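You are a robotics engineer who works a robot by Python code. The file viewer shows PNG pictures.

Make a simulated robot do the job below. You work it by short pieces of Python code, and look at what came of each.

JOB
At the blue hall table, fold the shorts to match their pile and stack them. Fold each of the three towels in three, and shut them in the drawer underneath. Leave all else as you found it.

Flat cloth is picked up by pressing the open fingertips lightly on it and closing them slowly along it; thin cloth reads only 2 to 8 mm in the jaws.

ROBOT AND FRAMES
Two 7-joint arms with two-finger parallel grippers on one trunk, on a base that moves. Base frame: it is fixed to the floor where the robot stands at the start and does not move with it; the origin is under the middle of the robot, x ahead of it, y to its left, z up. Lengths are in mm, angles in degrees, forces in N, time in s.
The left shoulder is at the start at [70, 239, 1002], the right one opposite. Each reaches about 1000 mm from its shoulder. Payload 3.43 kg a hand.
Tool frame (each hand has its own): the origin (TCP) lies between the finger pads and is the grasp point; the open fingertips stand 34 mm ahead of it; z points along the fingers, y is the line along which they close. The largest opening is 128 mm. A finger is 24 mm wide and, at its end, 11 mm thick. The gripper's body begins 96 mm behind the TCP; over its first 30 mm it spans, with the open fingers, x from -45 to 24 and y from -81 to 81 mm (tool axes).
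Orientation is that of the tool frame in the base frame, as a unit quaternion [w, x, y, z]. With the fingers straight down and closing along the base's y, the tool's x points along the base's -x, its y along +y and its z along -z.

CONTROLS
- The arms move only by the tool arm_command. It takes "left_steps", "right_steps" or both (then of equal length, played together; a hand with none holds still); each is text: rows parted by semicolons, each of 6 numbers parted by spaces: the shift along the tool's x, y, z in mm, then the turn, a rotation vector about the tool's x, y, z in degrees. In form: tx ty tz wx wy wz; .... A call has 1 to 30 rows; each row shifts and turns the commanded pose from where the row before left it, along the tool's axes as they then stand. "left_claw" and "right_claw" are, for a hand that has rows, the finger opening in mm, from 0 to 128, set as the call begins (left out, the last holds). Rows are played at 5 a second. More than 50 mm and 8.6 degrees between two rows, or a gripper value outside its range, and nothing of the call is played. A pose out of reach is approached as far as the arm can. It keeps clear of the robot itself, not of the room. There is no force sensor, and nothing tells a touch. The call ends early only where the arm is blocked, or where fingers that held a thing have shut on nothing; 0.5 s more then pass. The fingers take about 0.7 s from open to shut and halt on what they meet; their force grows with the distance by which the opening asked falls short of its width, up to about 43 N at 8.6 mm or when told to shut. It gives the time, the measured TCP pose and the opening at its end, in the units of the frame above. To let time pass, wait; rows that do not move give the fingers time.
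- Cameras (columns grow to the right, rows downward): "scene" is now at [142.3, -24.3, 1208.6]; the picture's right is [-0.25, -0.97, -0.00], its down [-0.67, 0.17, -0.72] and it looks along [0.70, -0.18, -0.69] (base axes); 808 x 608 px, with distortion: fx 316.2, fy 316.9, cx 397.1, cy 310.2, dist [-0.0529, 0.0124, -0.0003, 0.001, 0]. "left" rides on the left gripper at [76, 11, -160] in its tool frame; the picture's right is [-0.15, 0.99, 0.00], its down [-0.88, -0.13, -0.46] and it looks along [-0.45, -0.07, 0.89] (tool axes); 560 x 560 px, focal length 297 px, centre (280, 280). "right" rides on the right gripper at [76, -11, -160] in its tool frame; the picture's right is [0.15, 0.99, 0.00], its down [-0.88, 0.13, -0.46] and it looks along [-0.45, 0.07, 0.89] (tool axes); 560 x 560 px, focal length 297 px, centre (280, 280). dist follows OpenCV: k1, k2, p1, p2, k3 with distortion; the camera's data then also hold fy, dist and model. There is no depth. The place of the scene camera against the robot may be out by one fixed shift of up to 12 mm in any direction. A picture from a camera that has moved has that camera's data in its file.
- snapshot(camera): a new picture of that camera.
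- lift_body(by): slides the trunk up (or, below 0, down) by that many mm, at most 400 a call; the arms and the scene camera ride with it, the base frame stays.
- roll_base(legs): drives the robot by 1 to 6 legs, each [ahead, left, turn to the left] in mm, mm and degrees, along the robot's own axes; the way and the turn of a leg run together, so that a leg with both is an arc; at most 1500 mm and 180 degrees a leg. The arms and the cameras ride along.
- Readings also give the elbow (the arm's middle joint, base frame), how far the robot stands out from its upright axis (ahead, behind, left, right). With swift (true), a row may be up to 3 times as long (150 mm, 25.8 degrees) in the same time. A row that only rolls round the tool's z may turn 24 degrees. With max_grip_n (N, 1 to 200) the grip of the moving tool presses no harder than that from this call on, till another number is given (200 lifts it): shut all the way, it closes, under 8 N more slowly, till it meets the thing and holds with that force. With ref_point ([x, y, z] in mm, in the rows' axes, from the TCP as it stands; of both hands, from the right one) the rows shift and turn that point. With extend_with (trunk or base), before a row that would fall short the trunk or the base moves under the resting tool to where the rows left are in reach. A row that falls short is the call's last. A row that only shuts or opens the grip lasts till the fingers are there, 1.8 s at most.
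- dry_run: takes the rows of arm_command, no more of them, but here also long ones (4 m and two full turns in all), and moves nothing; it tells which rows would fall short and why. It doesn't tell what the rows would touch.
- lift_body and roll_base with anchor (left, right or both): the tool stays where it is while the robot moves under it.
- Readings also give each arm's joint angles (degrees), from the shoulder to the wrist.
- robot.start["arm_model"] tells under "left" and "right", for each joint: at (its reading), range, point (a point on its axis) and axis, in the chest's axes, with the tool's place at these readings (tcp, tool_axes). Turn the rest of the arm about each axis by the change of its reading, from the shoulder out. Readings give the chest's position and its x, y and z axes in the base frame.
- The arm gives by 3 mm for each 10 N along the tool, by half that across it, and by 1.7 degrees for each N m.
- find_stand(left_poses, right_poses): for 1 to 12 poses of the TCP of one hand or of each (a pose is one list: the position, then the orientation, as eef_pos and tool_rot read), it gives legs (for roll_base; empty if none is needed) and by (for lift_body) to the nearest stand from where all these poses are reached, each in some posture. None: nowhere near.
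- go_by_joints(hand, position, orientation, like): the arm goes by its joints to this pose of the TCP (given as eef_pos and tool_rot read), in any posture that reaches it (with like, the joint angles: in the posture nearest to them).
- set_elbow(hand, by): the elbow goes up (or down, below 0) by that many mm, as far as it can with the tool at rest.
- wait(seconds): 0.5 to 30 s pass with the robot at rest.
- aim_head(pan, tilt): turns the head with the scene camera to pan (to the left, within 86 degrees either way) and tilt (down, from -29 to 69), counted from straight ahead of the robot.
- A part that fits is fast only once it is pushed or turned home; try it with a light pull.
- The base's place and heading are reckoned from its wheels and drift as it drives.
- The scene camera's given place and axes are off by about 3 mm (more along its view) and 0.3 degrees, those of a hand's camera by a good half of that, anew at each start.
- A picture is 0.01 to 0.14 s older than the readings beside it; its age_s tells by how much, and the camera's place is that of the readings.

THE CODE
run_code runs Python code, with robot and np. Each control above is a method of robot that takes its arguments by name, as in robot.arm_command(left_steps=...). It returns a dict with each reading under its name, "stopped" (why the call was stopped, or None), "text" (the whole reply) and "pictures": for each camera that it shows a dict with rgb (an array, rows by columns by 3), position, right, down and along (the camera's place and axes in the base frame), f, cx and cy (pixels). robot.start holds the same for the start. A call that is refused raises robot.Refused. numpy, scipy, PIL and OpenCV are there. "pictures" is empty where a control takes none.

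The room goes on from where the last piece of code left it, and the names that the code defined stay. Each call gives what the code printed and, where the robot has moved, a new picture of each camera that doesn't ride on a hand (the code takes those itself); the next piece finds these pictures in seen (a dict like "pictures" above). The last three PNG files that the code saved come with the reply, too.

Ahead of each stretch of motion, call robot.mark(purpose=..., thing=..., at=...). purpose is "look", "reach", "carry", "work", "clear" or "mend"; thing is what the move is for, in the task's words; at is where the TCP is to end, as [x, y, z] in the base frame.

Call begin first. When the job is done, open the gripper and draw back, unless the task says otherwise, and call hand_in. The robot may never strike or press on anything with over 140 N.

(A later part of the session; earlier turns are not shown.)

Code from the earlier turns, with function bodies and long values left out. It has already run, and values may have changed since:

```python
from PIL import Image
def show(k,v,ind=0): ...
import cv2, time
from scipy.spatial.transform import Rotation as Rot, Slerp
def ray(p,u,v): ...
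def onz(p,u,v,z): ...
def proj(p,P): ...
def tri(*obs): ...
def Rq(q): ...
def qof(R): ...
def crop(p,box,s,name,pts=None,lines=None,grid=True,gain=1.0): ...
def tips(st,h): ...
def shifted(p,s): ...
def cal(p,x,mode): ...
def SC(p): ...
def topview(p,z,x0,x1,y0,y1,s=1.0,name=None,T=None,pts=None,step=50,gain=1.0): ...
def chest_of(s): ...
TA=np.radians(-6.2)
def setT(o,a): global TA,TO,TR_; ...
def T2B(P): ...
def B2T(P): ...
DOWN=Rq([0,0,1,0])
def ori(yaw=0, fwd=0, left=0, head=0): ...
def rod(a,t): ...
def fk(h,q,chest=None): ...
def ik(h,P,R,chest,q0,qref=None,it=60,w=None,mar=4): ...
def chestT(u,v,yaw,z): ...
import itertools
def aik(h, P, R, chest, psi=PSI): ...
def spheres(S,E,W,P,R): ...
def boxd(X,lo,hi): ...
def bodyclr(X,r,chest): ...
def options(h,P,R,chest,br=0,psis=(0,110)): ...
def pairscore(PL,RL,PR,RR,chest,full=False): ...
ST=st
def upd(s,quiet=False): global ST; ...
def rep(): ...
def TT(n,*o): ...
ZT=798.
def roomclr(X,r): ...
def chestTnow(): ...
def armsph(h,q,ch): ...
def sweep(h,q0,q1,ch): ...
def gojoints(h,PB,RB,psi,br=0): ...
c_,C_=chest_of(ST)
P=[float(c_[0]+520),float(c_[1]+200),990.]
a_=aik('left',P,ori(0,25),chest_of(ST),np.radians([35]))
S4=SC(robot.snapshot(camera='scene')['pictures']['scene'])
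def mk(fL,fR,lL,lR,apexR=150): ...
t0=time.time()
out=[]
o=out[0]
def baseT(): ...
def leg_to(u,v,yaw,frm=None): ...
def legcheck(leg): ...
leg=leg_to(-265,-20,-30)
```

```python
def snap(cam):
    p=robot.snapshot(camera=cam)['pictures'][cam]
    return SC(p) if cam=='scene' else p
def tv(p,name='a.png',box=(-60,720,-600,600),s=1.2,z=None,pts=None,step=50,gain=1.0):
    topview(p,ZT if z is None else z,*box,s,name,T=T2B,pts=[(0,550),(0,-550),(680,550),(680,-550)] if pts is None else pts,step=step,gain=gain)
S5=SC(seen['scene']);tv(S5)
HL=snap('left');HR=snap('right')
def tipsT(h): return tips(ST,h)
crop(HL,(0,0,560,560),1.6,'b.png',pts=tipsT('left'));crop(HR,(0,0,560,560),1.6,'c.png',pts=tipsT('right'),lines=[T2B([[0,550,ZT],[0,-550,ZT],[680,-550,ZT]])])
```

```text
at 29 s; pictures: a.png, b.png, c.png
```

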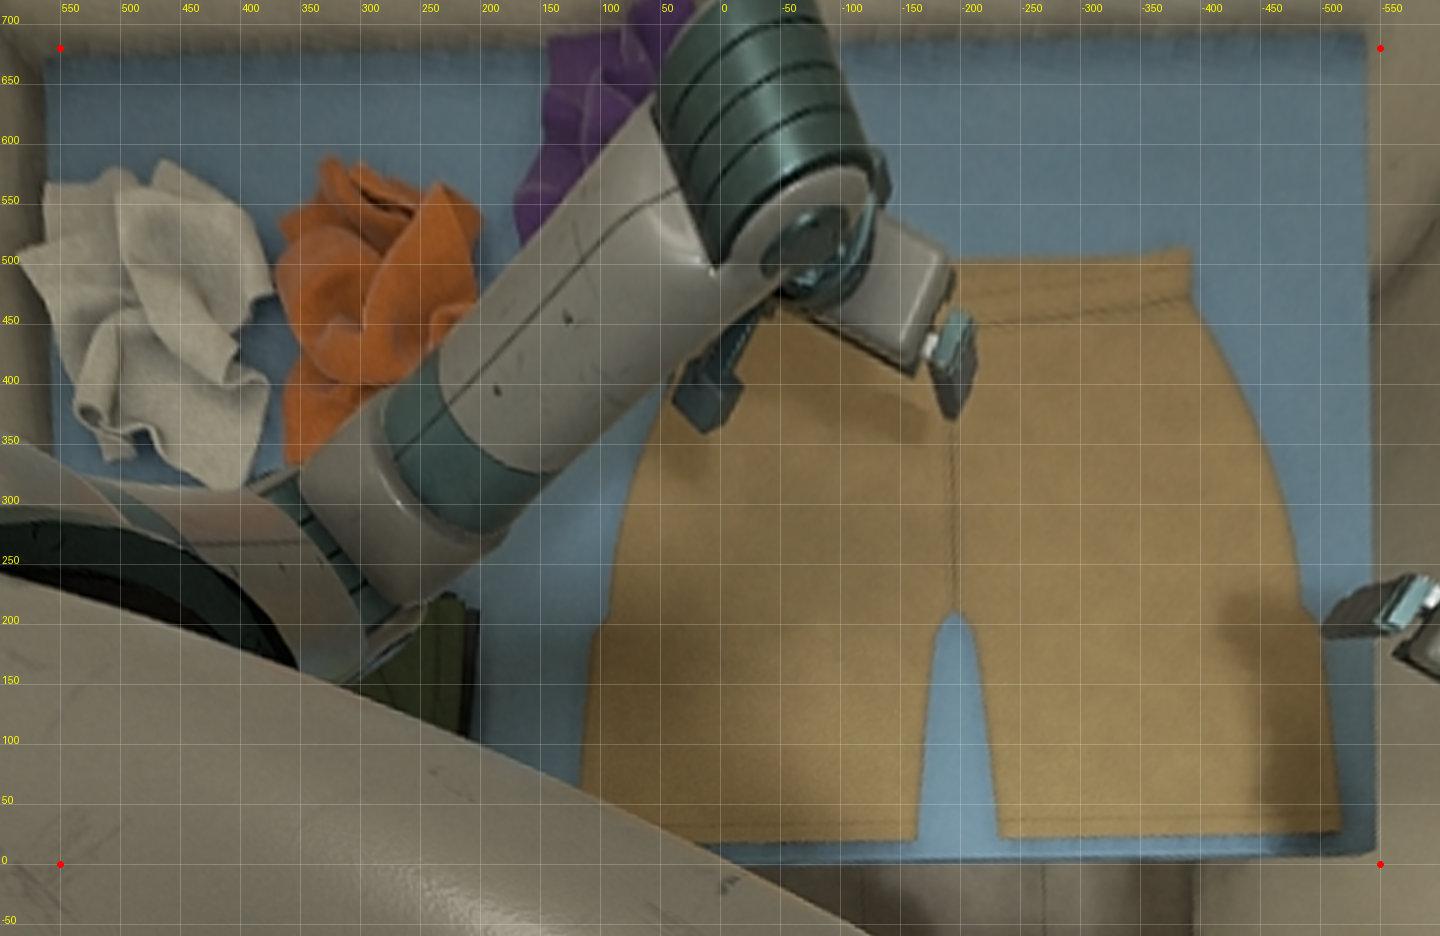

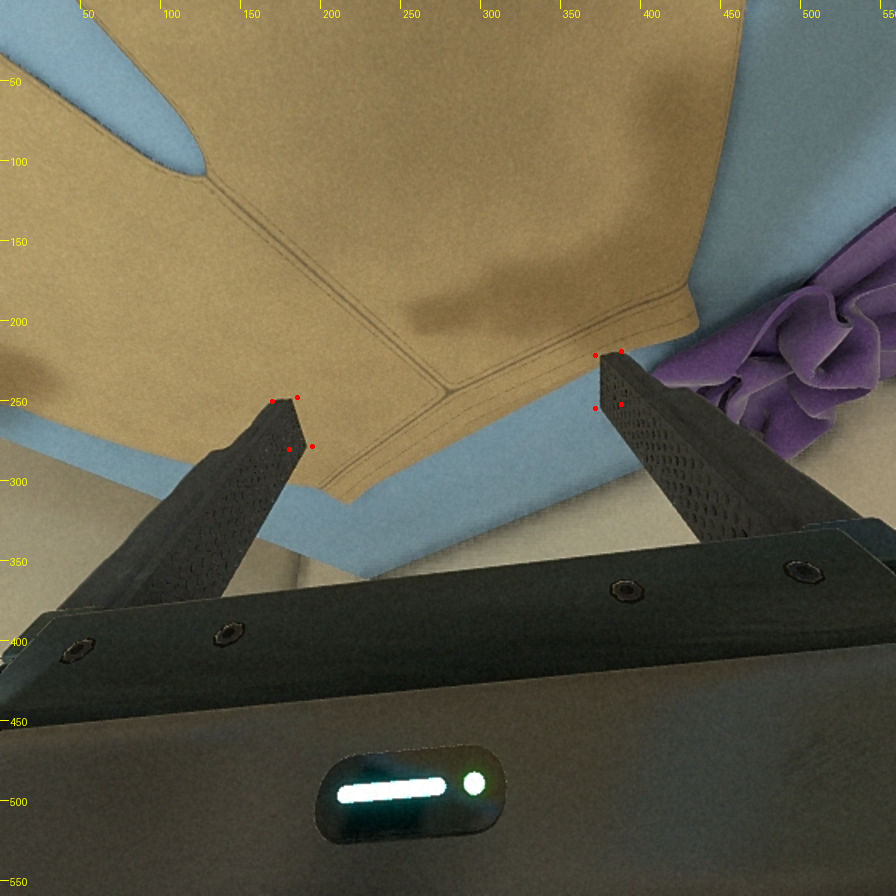

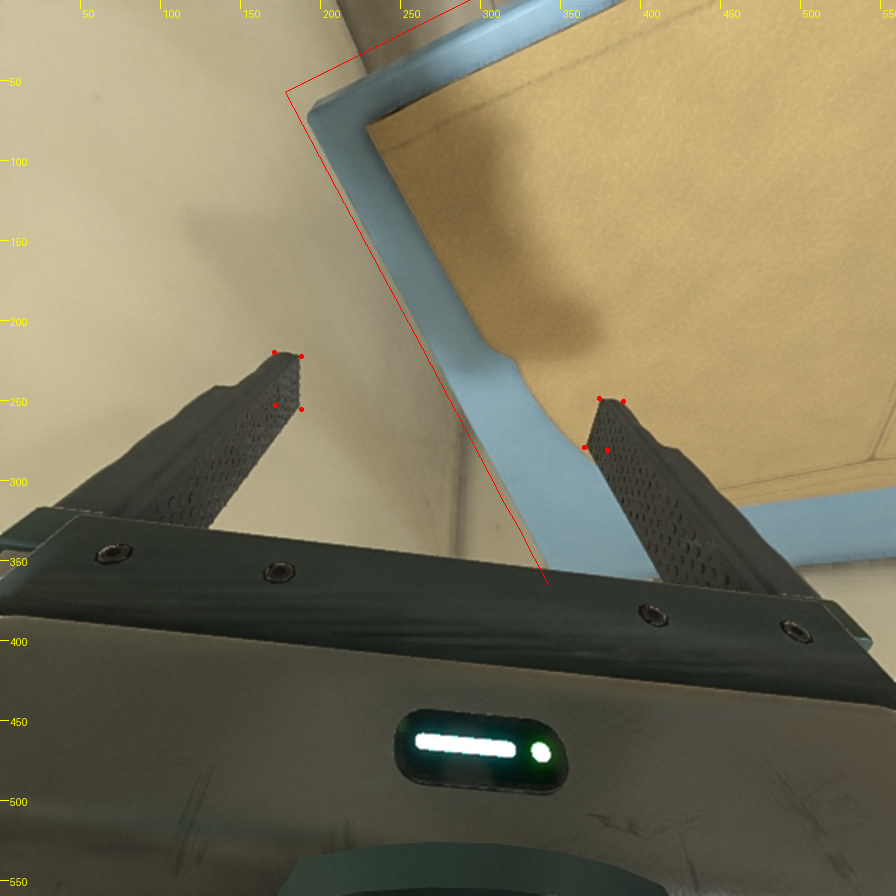

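```python
def rereg(obs,true):
    A=T2B(np.c_[np.array(obs,float),np.zeros(len(obs))])[:,:2];B=np.array(true,float)
    a,b=A-A.mean(0),B-B.mean(0);th=np.arctan2((b[:,0]*a[:,1]-b[:,1]*a[:,0]).sum(),(a*b).sum())
    o=A.mean(0)-Rot.from_euler('z',th).apply([*B.mean(0),0])[:2];setT(o,th);print('T',o,np.degrees(th))
rereg([(675,563),(693,-538),(13,-546)],[(680,550),(680,-550),(0,-550)])
rep()
def T3(n,*o):
    P,e=tri(*o);print(n,B2T(P),e);return B2T(P)
T3('crotch',(HL,127.5,109),(S5,410.3,320))
T3('waist centre seam',(HL,280.5,245),(HR,548,286.5))
T3('waistR',(HL,215.5,313),(S5,443,228))
T3('hemR',(HR,229,78),(S5,544.5,356))
T3('FR',(HR,193,72.5),(S5,556.5,358.5))
T3('BR',(HL,229,361),(S5,466.5,183))
print('waistL',B2T(onz(HL,436,204,ZT+12)),B2T(onz(HL,430,177,ZT+6)))
tv(HL,'a.png',(150,700,-450,200),1.8,z=ZT+4);tv(S5,'b.png')
```

```text
T [ 627.5 -482.8] -5.223382456174408
t 29.1 stopped: None | base [-262.3  -18. ] -30.0 chest z 1402.2 out [550.0, 300.0, 480.0, 500.0]
   left tcpT [ 292.3 -110.5  989.7] gap 128.0 elbT [ 118.3  216.4 1028. ] q [  16.6   23.4  -28.4  127.4   16.9 -107.4   38. ]
   right tcpT [  75.  -479.2  990.3] gap 128.0 elbT [-299.2 -478.5 1031. ] q [  14.3   26.   -24.2  128.6   19.2 -106.2   35.6]
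crotch [ 200.4 -202.3  803.1] [2.8, 2.8]
waist centre seam [ 425.6 -197.7  808.9] [0.5, 0.5]
waistR [ 489.6 -396.3  806.2] [1.7, 1.7]
hemR [  16.5 -519.9  793.4] [1.2, 1.2]
FR [   2.4 -551.2  787.6] [0.7, 0.7]
BR [ 682.7 -555.3  792.7] [3.4, 3.4]
waistL [495.6  -5.5 810. ] [456.1   0.4 804. ]
at 29 s; pictures: a.png, b.png
```

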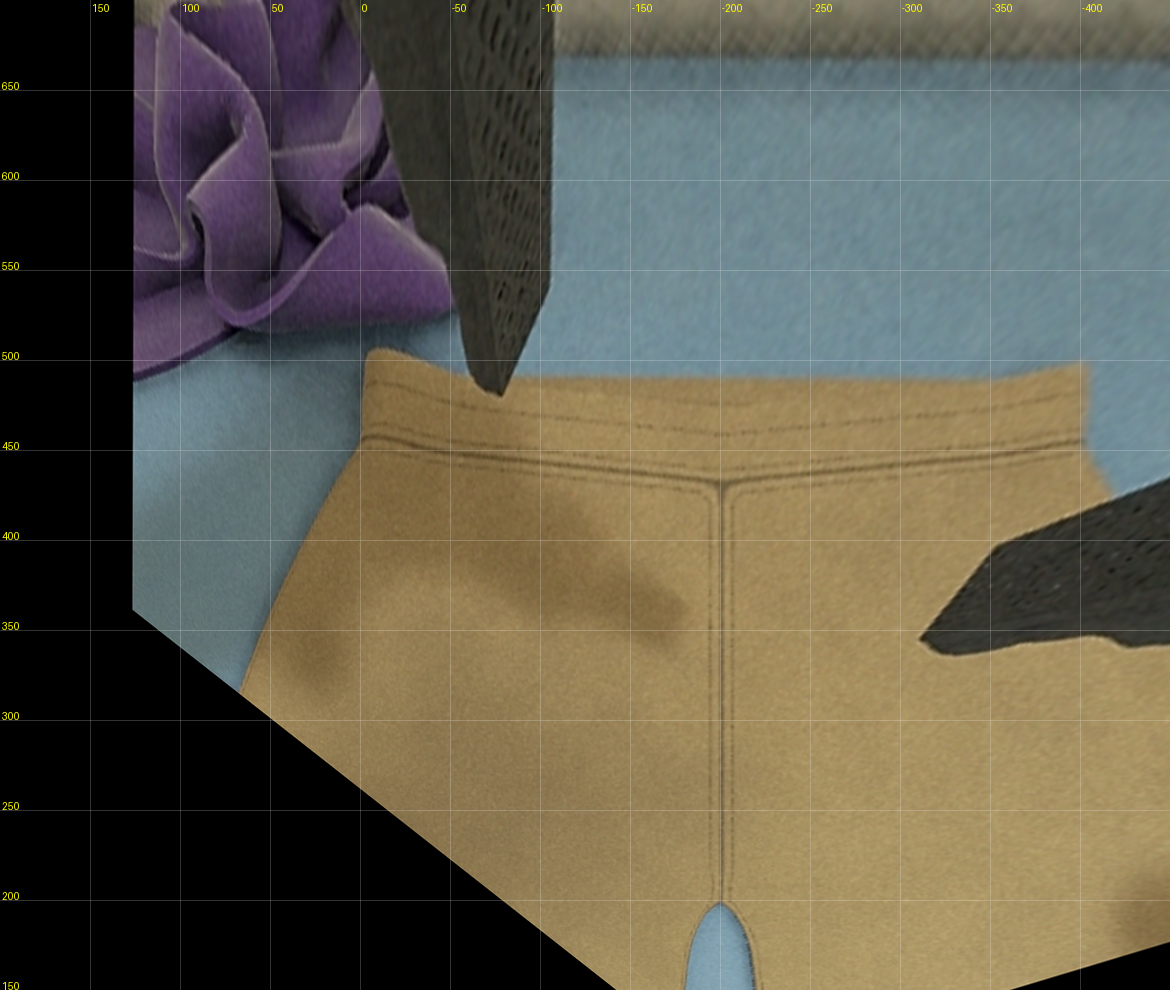

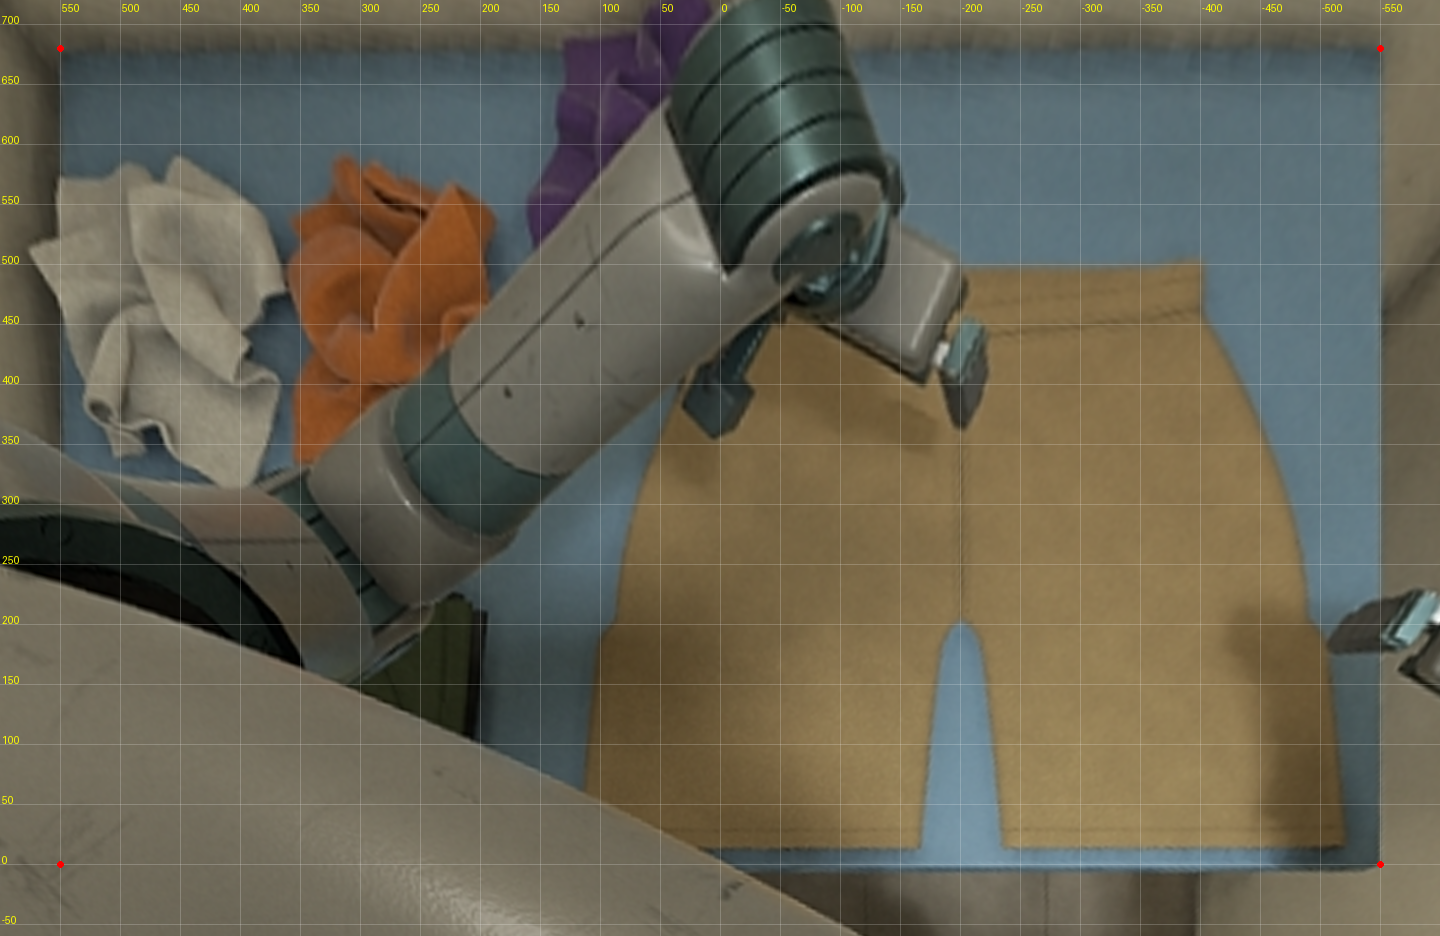

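```python
from scipy.interpolate import CubicSpline,PchipInterpolator
HANDS=('left','right');CMD={}
def meas(h):
    R=TR_.inv()*Rq(ST[h+'_tool_rot']);return B2T(ST[h+'_eef_pos'])+R.apply([0,0,34]),R
def sync(hs=HANDS):
    for h in hs: CMD[h]=meas(h)
def build(paths,v=40,w=7.5,n=None,ease=True):
    # paths: hand -> list of (tip position, rotation) in the table frame, same count for both hands
    W={h:[CMD[h]]+[(np.array(p,float),R) for p,R in paths[h]] for h in paths}
    m=len(next(iter(W.values())))
    seg=np.array([max(max(np.linalg.norm(W[h][i+1][0]-W[h][i][0])/v,np.degrees((W[h][i][1].inv()*W[h][i+1][1]).magnitude())/w) for h in W) for i in range(m-1)])+1e-3
    t=np.r_[0,np.cumsum(seg)]
    N=n or int(np.ceil(t[-1]+(1 if ease and t[-1]>1.5 else 0)))
    while True:
        wt=np.ones(N)
        if ease and N>=3: wt[0]=wt[-1]=0.5
        s=np.minimum(np.cumsum(wt)/wt.sum()*t[-1],t[-1]);out={};ok=True
        for h in W:
            Ps=PchipInterpolator(t,np.array([p for p,R in W[h]]))(s) if m>2 else W[h][0][0]+np.outer(s/t[-1],W[h][1][0]-W[h][0][0])
            Rs=Slerp(t,Rot.concatenate([R for p,R in W[h]]))(s);p0,R0=W[h][0];rows=[];poses=[]
            for p,R in zip(Ps,Rs):
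                d=R0.inv().apply((p-R.apply([0,0,34]))-(p0-R0.apply([0,0,34])));r=np.degrees((R0.inv()*R).as_rotvec())
                if np.linalg.norm(d)>49.5 or np.linalg.norm(r)>8.5: ok=False
                rows.append(np.r_[d,r]);poses.append((p,R));p0,R0=p,R
            out[h]=(rows,poses)
        if ok: return out
        N+=1
def txt(rows): return '; '.join(' '.join('%.3f'%x for x in r) for r in rows)
def dry(paths,**k):
    o=build(paths,**k);n=len(next(iter(o.values()))[0])
    d=robot.dry_run(**{h+'_steps':txt(o[h][0][:30]) for h in o});print(n,'rows:',d['text']);return o
def move(paths,claw=None,grip=None,quiet=False,check=True,**k):
    o=build(paths,**k);n=len(next(iter(o.values()))[0])
    for i in range(0,n,30):
        kw={h+'_steps':txt(o[h][0][i:i+30]) for h in o}
        if check:
            d=robot.dry_run(**kw)
            if 'short' in d['text'] and 'would fall short' in d['text']: print('NOT RUN',d['text']);return False
        if claw and i==0: kw.update({h+'_claw':float(c) for h,c in claw.items()})
        if grip: kw['max_grip_n']=grip
        s=robot.arm_command(**kw);upd(s,True)
        for h in o: CMD[h]=o[h][1][min(i+30,n)-1]
        if s['stopped']: print(s['text']);sync(list(o));return False
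    if not quiet: rp()
    return True
def rp():
    ch=chestTnow();print('t',ST['t'],ST['stopped'],'chest',ch[0])
    for h in HANDS:
        p,R=meas(h);e=p-CMD[h][0];X,r=armsph(h,ST[h+'_joint angles'],ch)
        print('  ',h,'tip',p,'err',e,round(np.degrees((R.inv()*CMD[h][1]).magnitude()),1),'gap',ST[h+'_finger_gap'],'elb',B2T(ST[h+'_elbow']).round(),'clr',round(roomclr(X,r)),'q',np.array(ST[h+'_joint angles']).round())
def mark(purpose,thing,tip,R=None):
    p=np.array(tip,float)-(R if R is not None else DOWN).apply([0,0,34]);robot.mark(purpose=purpose,thing=thing,at=[round(float(x),1) for x in T2B(p)])
sync();rp()
RL=ori(0,25);RR=ori(0,10)
pre={'left':[([462,-22,850],RL)],'right':[([45,94,850],RR)]}
_=dry(pre)
_=dry({'left':[([462,-22,850],RL),([468,-22,800],RL)],'right':[([45,94,850],RR),([45,94,798],RR)]})
```

```text
t 29.1 None chest [-258.7  -23.3 1402.2]
   left tip [ 304.6 -117.7  958.9] err [0. 0. 0.] 0.0 gap 128.0 elb [ 118.  216. 1028.] clr 125 q [  17.   23.  -28.  127.   17. -107.   38.]
   right tip [  87.4 -486.3  959.4] err [0. 0. 0.] 0.0 gap 128.0 elb [-299. -478. 1031.] clr 57 q [  14.   26.  -24.  129.   19. -106.   36.]
16 rows: right hand would fall short: row 15, 16 (row 15: the arm would meet the robot's body; short by 10.0 mm and 1.0 degrees; no clear posture reaches the last pose from here; it does with the base 0.0 mm ahead and 100.0 to the left; it does with the tool turned by [11.0, 10.0, 2.0] degrees about the base axes; with extend_with the robot looks for a place from which the rows are in reach)
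25 rows: right hand would fall short: row 18, 19, 20, 21 (row 18: the arm would meet the robot's body; short by 15.0 mm and 1.0 degrees; no clear posture reaches the last pose from here; it does with the base 71.0 mm ahead and 71.0 to the left; it does with the tool turned by [11.0, 10.0, 2.0] degrees about the base axes; with extend_with the robot looks for a place from which the rows are in reach)
at 29 s; pictures: scene
```

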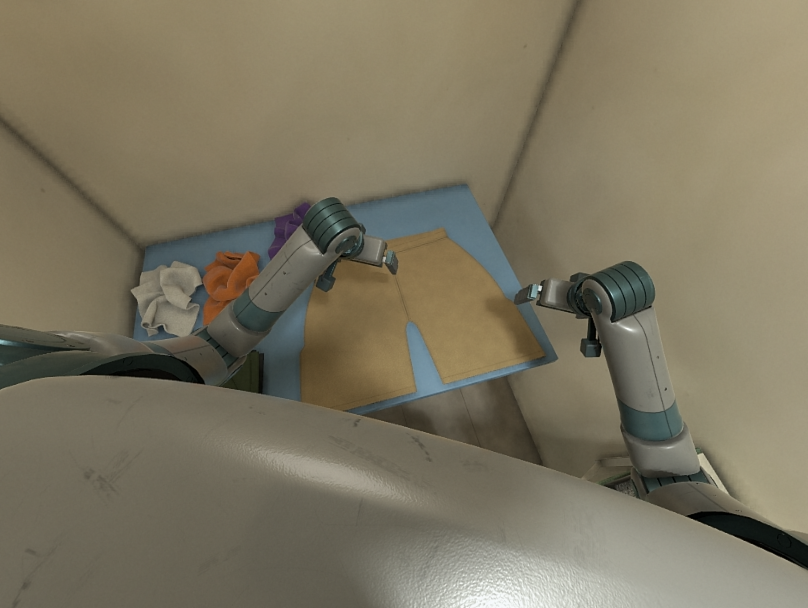

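```python
def drylong(paths):
    kw={}
    for h in paths:
        p0,R0=CMD[h];rows=[]
        for p,R in paths[h]:
            p=np.array(p,float);rows.append(np.r_[R0.inv().apply((p-R.apply([0,0,34]))-(p0-R0.apply([0,0,34]))),np.degrees((R0.inv()*R).as_rotvec())]);p0,R0=p,R
        kw[h+'_steps']=txt(rows)
    return robot.dry_run(**kw)['text']
for f in(5,0,-5,-10):
  for u in(45,60):
    RR=ori(0,f)
    print(f,u,drylong({'left':[([462,-22,850],RL),([468,-22,800],RL),([468,-60,880],RL),([468,-201,930],ori(0,30)),([468,-385,815],ori(0,35,10))],
     'right':[([u,94,850],RR),([u,94,798],RR),([u,40,900],RR),([u,-201,980],ori(0,10,15)),([u,-500,815],ori(0,10,35))]})[:260])
```

```text
5 45 left hand would fall short: row 5 (row 5: the arm is stretched; short by 26.0 mm and 1.0 degrees; the last pose is in reach with the trunk moved by -100.0 mm; with extend_with the robot looks for a place from which the rows are in reach)
right hand would fall 
5 60 left hand would fall short: row 5 (row 5: the arm is stretched; short by 26.0 mm and 1.0 degrees; the last pose is in reach with the trunk moved by -100.0 mm; with extend_with the robot looks for a place from which the rows are in reach)
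right hand would fall 
0 45 left hand would fall short: row 5 (row 5: the arm is stretched; short by 26.0 mm and 1.0 degrees; the last pose is in reach with the trunk moved by -100.0 mm; with extend_with the robot looks for a place from which the rows are in reach)
right hand would fall 
0 60 left hand would fall short: row 5 (row 5: the arm is stretched; short by 26.0 mm and 1.0 degrees; the last pose is in reach with the trunk moved by -100.0 mm; with extend_with the robot looks for a place from which the rows are in reach)
right hand would fall 
-5 45 left hand would fall short: row 5 (row 5: the arm is stretched; short by 26.0 mm and 1.0 degrees; the last pose is in reach with the trunk moved by -100.0 mm; with extend_with the robot looks for a place from which the rows are in reach)
right hand would fall 
-5 60 left hand would fall short: row 5 (row 5: the arm is stretched; short by 26.0 mm and 1.0 degrees; the last pose is in reach with the trunk moved by -100.0 mm; with extend_with the robot looks for a place from which the rows are in reach)
right hand would fall 
-10 45 left hand would fall short: row 5 (row 5: the arm is stretched; short by 26.0 mm and 1.0 degrees; the last pose is in reach with the trunk moved by -100.0 mm; with extend_with the robot looks for a place from which the rows are in reach)
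right hand would fall 
-10 60 left hand would fall short: row 5 (row 5: the arm is stretched; short by 26.0 mm and 1.0 degrees; the last pose is in reach with the trunk moved by -100.0 mm; with extend_with the robot looks for a place from which the rows are in reach)
right hand would fall
at 29 s; pictures: scene
```

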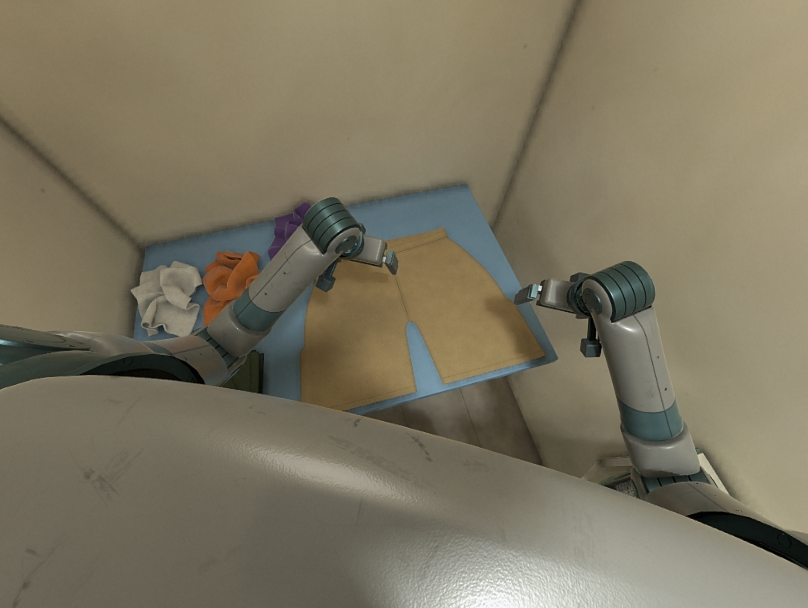

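```python
import re
def short(t): return ' | '.join(re.sub(r'; with extend_with.*','',x) for x in t.split('\n'))
for f,yaw in((5,0),(0,0),(-10,0),(-20,0),(0,-20),(0,20)):
  for u in(45,70):
    RR=ori(yaw,f)
    print(f,yaw,u,short(drylong({'left':[([462,-22,850],RL),([468,-22,800],RL),([468,-60,880],RL),([468,-201,930],ori(0,32)),([468,-385,815],ori(0,42,0))],
     'right':[([u,94,850],RR),([u,94,798],RR),([u,40,900],RR),([u,-201,980],ori(0,10,15)),([u,-500,815],ori(0,10,35))]})))
```

```text
5 0 45 right hand would fall short: row 1, 2, 3 (row 1: the arm would meet the robot's body; short by 30.0 mm and 2.0 degrees; another posture of the arm reaches the last pose
5 0 70 right hand would fall short: row 1, 2, 3 (row 1: the arm would meet the robot's body; short by 32.0 mm and 2.0 degrees; another posture of the arm reaches the last pose
0 0 45 right hand would fall short: row 1, 2, 3 (row 1: the arm would meet the robot's body; short by 46.0 mm and 3.0 degrees; another posture of the arm reaches the last pose
0 0 70 right hand would fall short: row 1, 2, 3 (row 1: the arm would meet the robot's body; short by 49.0 mm and 3.0 degrees; another posture of the arm reaches the last pose
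-10 0 45 right hand would fall short: row 1, 2, 3 (row 1: the arm would meet the robot's body; short by 44.0 mm and 3.0 degrees; another posture of the arm reaches the last pose
-10 0 70 right hand would fall short: row 1, 2, 3 (row 1: the arm would meet the robot's body; short by 49.0 mm and 4.0 degrees; another posture of the arm reaches the last pose
-20 0 45 right hand would fall short: row 1, 2, 3 (row 1: the arm would meet the robot's body; short by 47.0 mm and 4.0 degrees; another posture of the arm reaches the last pose
-20 0 70 right hand would fall short: row 1, 2, 3 (row 1: the arm would meet the robot's body; short by 58.0 mm and 5.0 degrees; another posture of the arm reaches the last pose
0 -20 45 right hand would fall short: row 1, 2, 3 (row 1: the arm would meet the robot's body; short by 47.0 mm and 2.0 degrees; another posture of the arm reaches the last pose
0 -20 70 right hand would fall short: row 1, 2, 3 (row 1: the arm would meet the robot's body; short by 33.0 mm and 2.0 degrees; another posture of the arm reaches the last pose
0 20 45 right hand would fall short: row 1, 2, 3 (row 1: the arm would meet the robot's body; short by 46.0 mm and 4.0 degrees; another posture of the arm reaches the last pose
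0 20 70 right hand would fall short: row 1, 2, 3 (row 1: the arm would meet the robot's body; short by 32.0 mm and 3.0 degrees; another posture of the arm reaches the last pose
at 29 s; pictures: scene
```

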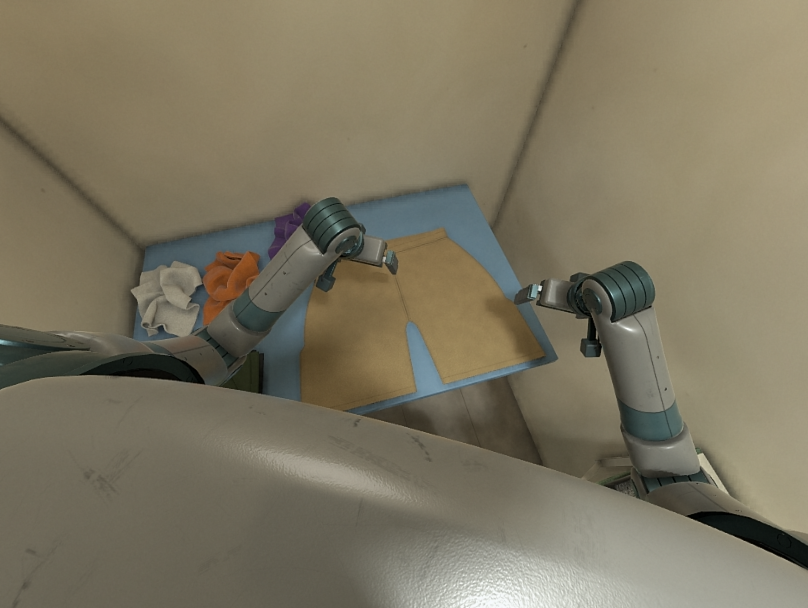

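```python
for f,yaw in((15,0),(20,0),(25,0),(15,15),(20,15),(20,25)):
  for u in(45,):
    RR=ori(yaw,f,0,yaw)
    print(f,yaw,u,short(drylong({'left':[([462,-22,850],RL),([468,-22,800],RL),([468,-60,880],RL),([468,-201,930],ori(0,32)),([468,-385,815],ori(0,42,0))],
     'right':[([u,94,850],RR),([u,94,790],RR),([u,40,900],RR),([u,-201,980],ori(0,20,15)),([u,-500,815],ori(0,10,35))]})))
```

```text
15 0 45 right hand would fall short: row 1, 2, 3 (row 1: the arm would meet the robot's body; short by 32.0 mm and 2.0 degrees; another posture of the arm reaches the last pose
20 0 45 right hand would fall short: row 1, 2, 3 (row 1: the arm would meet the robot's body; short by 32.0 mm and 2.0 degrees; another posture of the arm reaches the last pose
25 0 45 right hand would fall short: row 1, 2, 3 (row 1: the arm would meet the robot's body; short by 35.0 mm and 2.0 degrees; another posture of the arm reaches the last pose
15 15 45 right hand would fall short: row 1, 2 (row 1: the arm would meet the robot's body; short by 12.0 mm and 1.0 degrees; another posture of the arm reaches the last pose
20 15 45 right hand would fall short: row 1, 2 (row 1: the arm would meet the robot's body; short by 9.0 mm and 1.0 degrees; another posture of the arm reaches the last pose
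20 25 45 every row is in reach
at 29 s; pictures: scene
```

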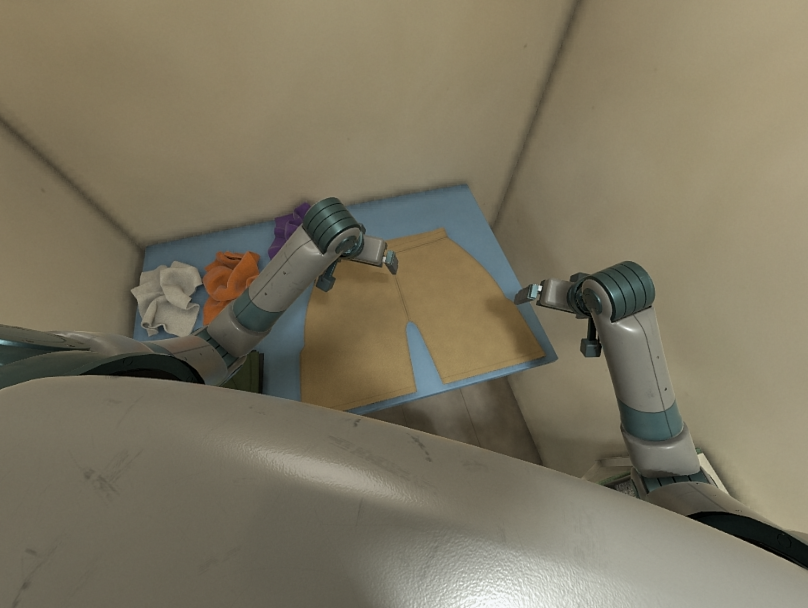

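```python
RR=ori(27,20,0,27)
mark('reach','the shorts, left waist and hem corners',[468,-22,800],RL)
ok=move({'left':[([400,-55,925],RL),([455,-22,835],RL)],'right':[([55,-60,920],ori(18,20,0,18)),([42,86,835],RR)]},claw={'left':64,'right':64},v=45)
HL=snap('left');HR=snap('right')
crop(HL,(0,0,560,400),2,'a.png',pts=tipsT('left'));crop(HR,(0,0,560,400),2,'b.png',pts=tipsT('right'))
a_=topview(HR,ZT+2,-30,170,0,220,3,'c.png',T=T2B,step=20)
```

```text
t 35.6 None chest [-257.5  -21.1 1402. ]
   left tip [455.2 -22.6 835.2] err [ 0.2 -0.6  0.2] 0.3 gap 63.8 elb [ 114.  224. 1027.] clr 123 q [ 15.  23. -18.  98.   8. -88.  48.]
   right tip [ 42.1  85.5 834.6] err [ 0.1 -0.5 -0.4] 0.2 gap 63.8 elb [ -51. -294. 1069.] clr 171 q [  38.  -10. -110.  106.   21.  -89.   64.]
at 36 s; pictures: scene, a.png, b.png, c.png
```

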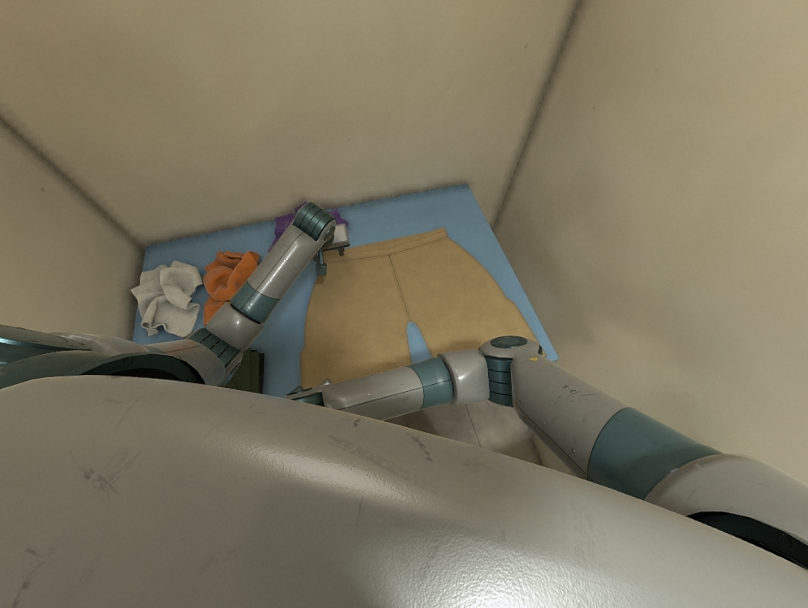

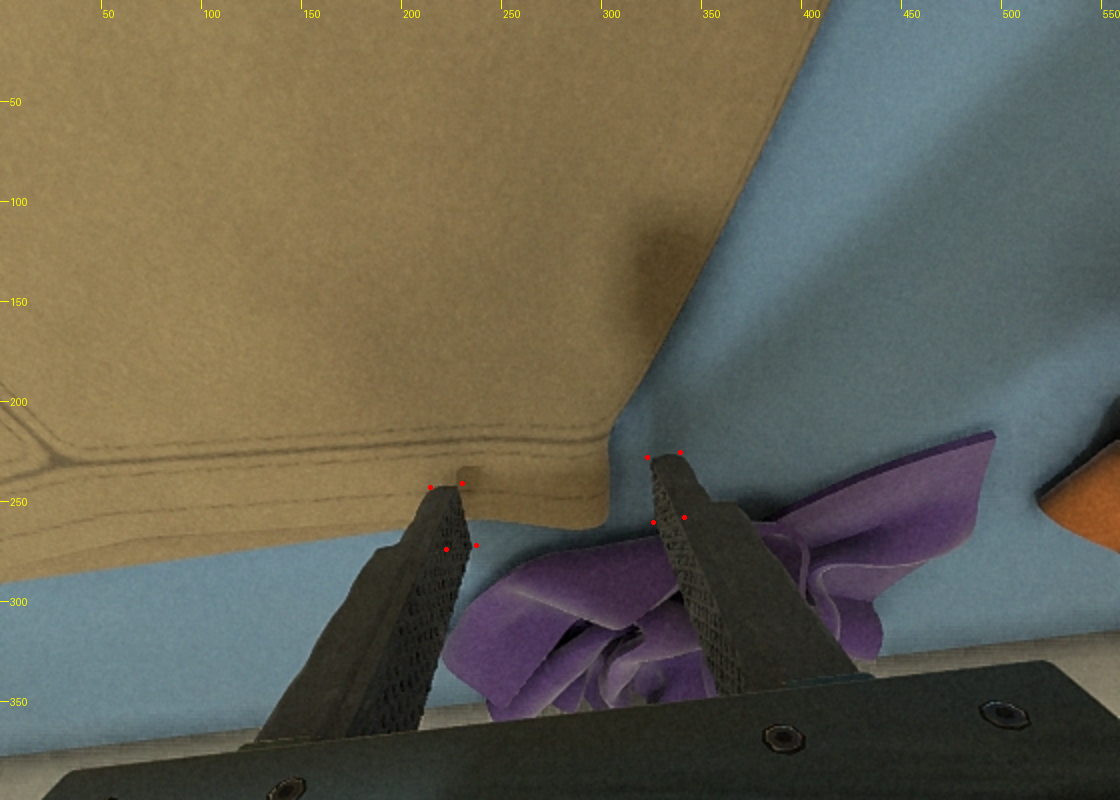

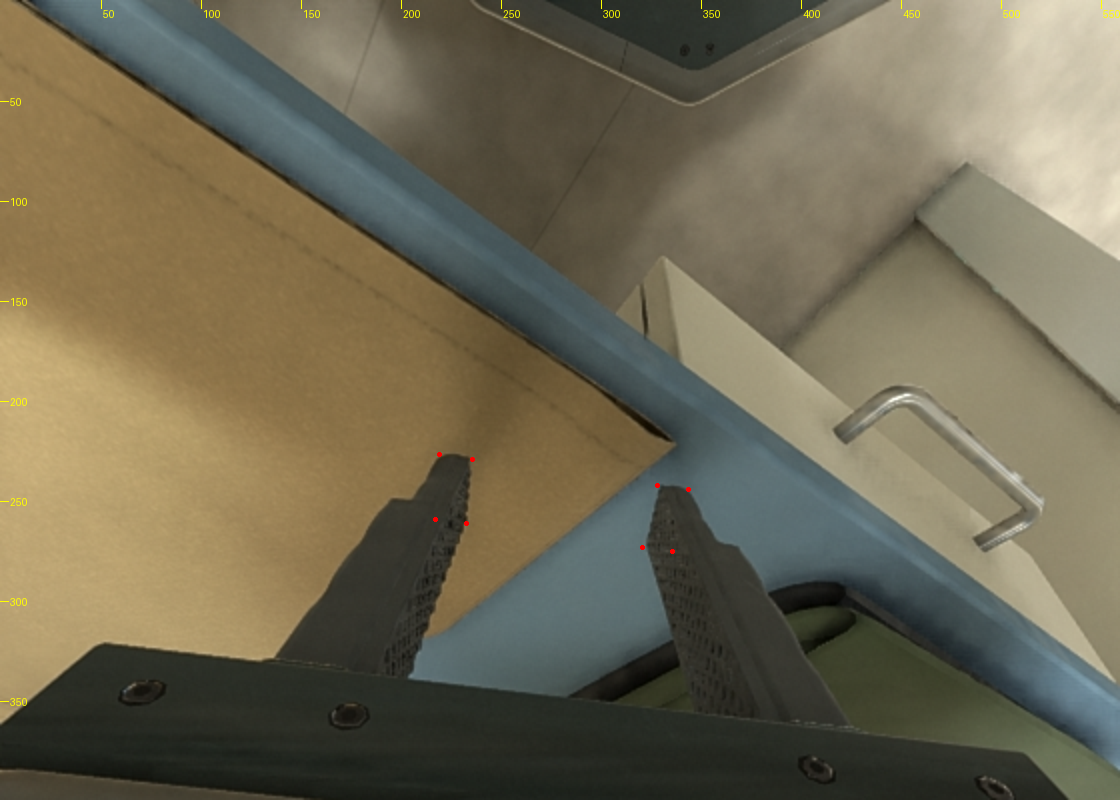

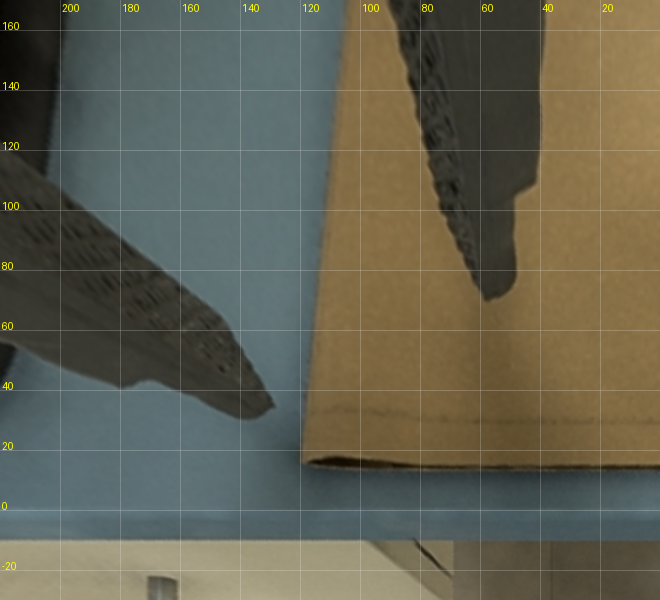

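```python
ok=move({'left':[([477,-22,801],RL)],'right':[([56,99,800],RR)]},v=14)
HL=snap('left');HR=snap('right')
def two(A,B,name,box=(130,130,430,380),s=2.6):
    a=crop(A,box,s,name);b=crop(B,box,s,name);I=Image.new('RGB',(a.size[0]*2,a.size[1]));I.paste(a,(0,0));I.paste(b,(a.size[0],0));I.save(name)
two(HL,HR,'a.png')
```

```text
t 36.8 None chest [-261.1  -21.6 1402.6]
   left tip [475.5 -24.  807. ] err [-1.5 -2.   6. ] 0.6 gap 63.6 elb [ 119.  215. 1029.] clr 126 q [ 16.  22. -18.  90.   9. -81.  47.]
   right tip [ 55.5  97.8 805.7] err [-0.5 -1.2  5.7] 0.7 gap 64.1 elb [ -56. -279. 1064.] clr 169 q [  36.  -12. -111.   98.   20.  -85.   62.]
at 37 s; pictures: scene, a.png
```

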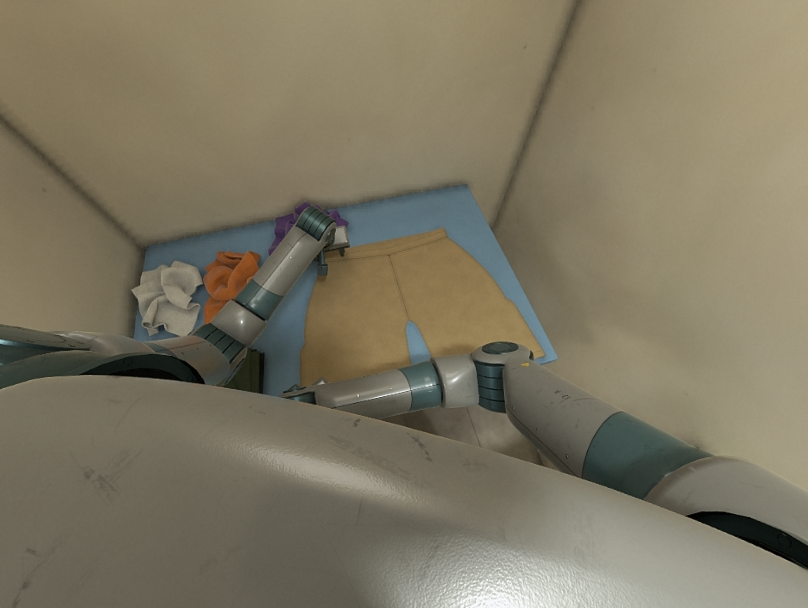

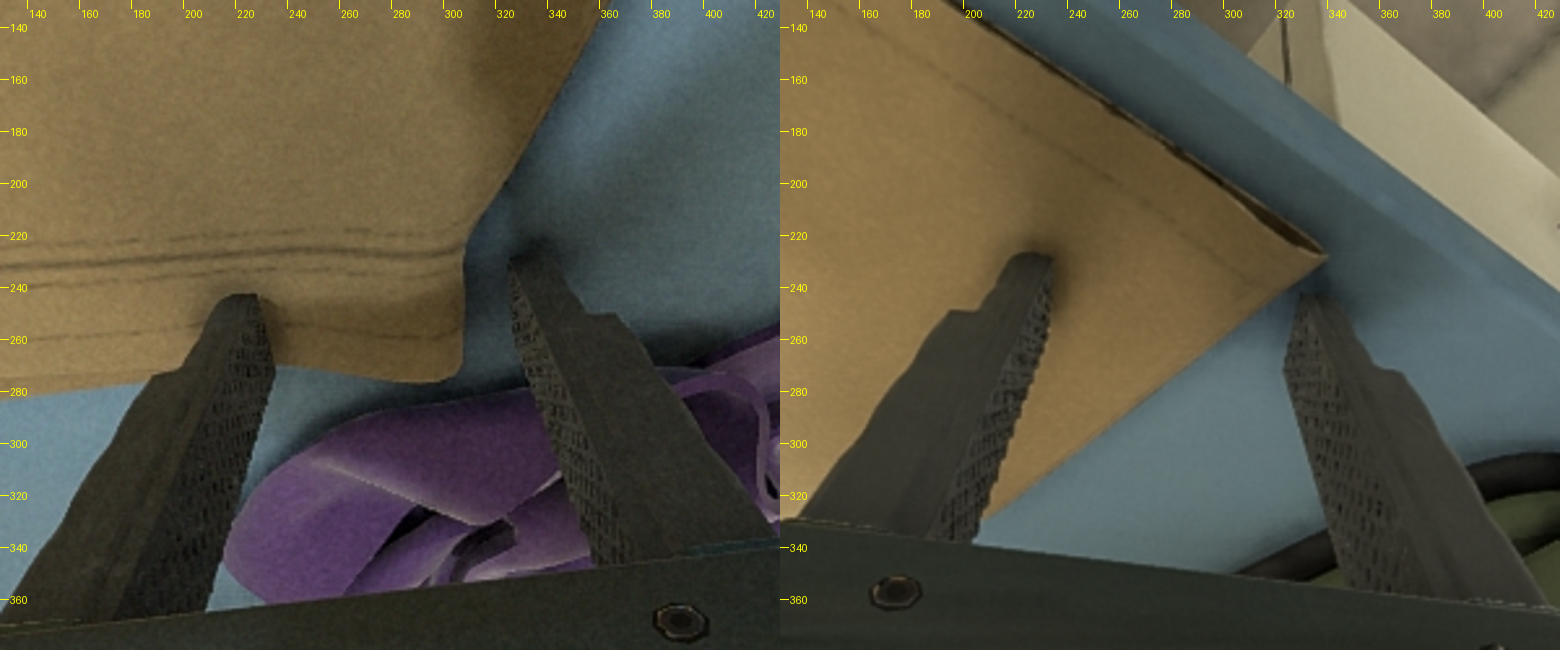

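```python
def shut(claw,dz=0,grip=40,n=6,shift=None):
    kw={}
    for h in claw:
        p,R=CMD[h];d=np.array([0,0,dz],float)+(np.array(shift[h],float) if shift and h in shift else 0)
        kw[h+'_steps']=txt([np.r_[R.inv().apply(d),0,0,0]]+[np.zeros(6)]*(n-1));kw[h+'_claw']=float(claw[h]);CMD[h]=(p+d,R)
    if grip: kw['max_grip_n']=grip
    s=robot.arm_command(**kw);upd(s,True)
    if s['stopped']:print(s['text'])
    rp()
mark('work','the shorts: pinch the left waist and hem corners',[477,-22,804],RL)
shut({'left':0,'right':0},dz=3,grip=30,n=7)
HL=snap('left');HR=snap('right');two(HL,HR,'a.png')
```

```text
t 39.0 None chest [-258.9  -21.4 1402.6]
   left tip [477.2 -24.8 807.8] err [ 0.2 -2.8  3.8] 0.5 gap 5.3 elb [ 120.  214. 1029.] clr 126 q [ 17.  22. -18.  90.   8. -82.  47.]
   right tip [ 57.8  98.7 806.4] err [ 1.8 -0.3  3.4] 0.7 gap 4.1 elb [ -53. -279. 1066.] clr 170 q [  37.  -12. -111.   99.   20.  -84.   63.]
at 39 s; pictures: scene, a.png
```

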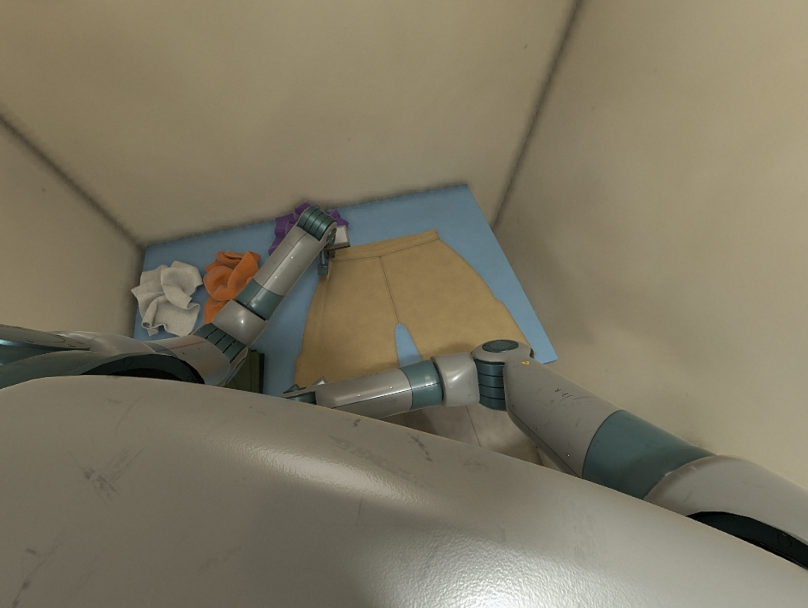

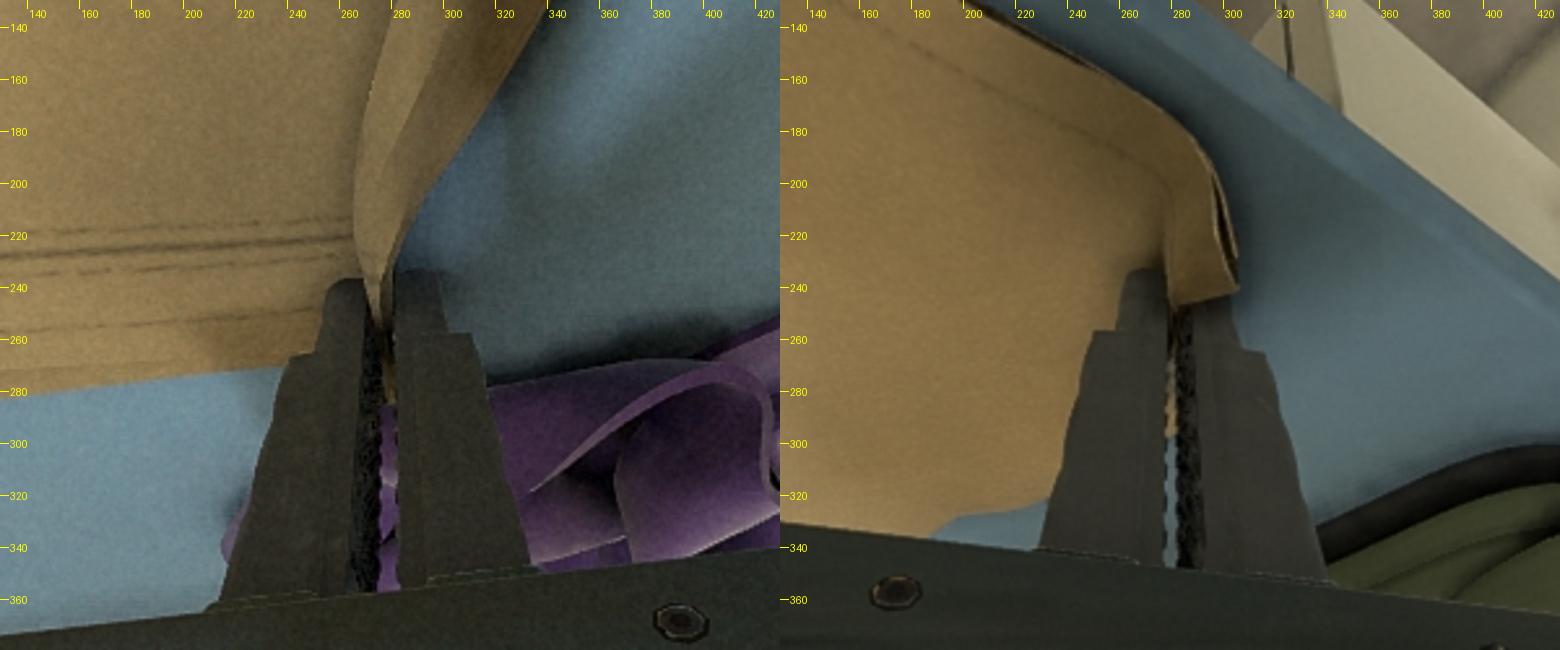

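```python
S=SC(seen['scene']);tv(S,'a.png',(-40,600,-600,250),1.6,z=ZT+4)
```

```text
at 39 s; pictures: a.png
```

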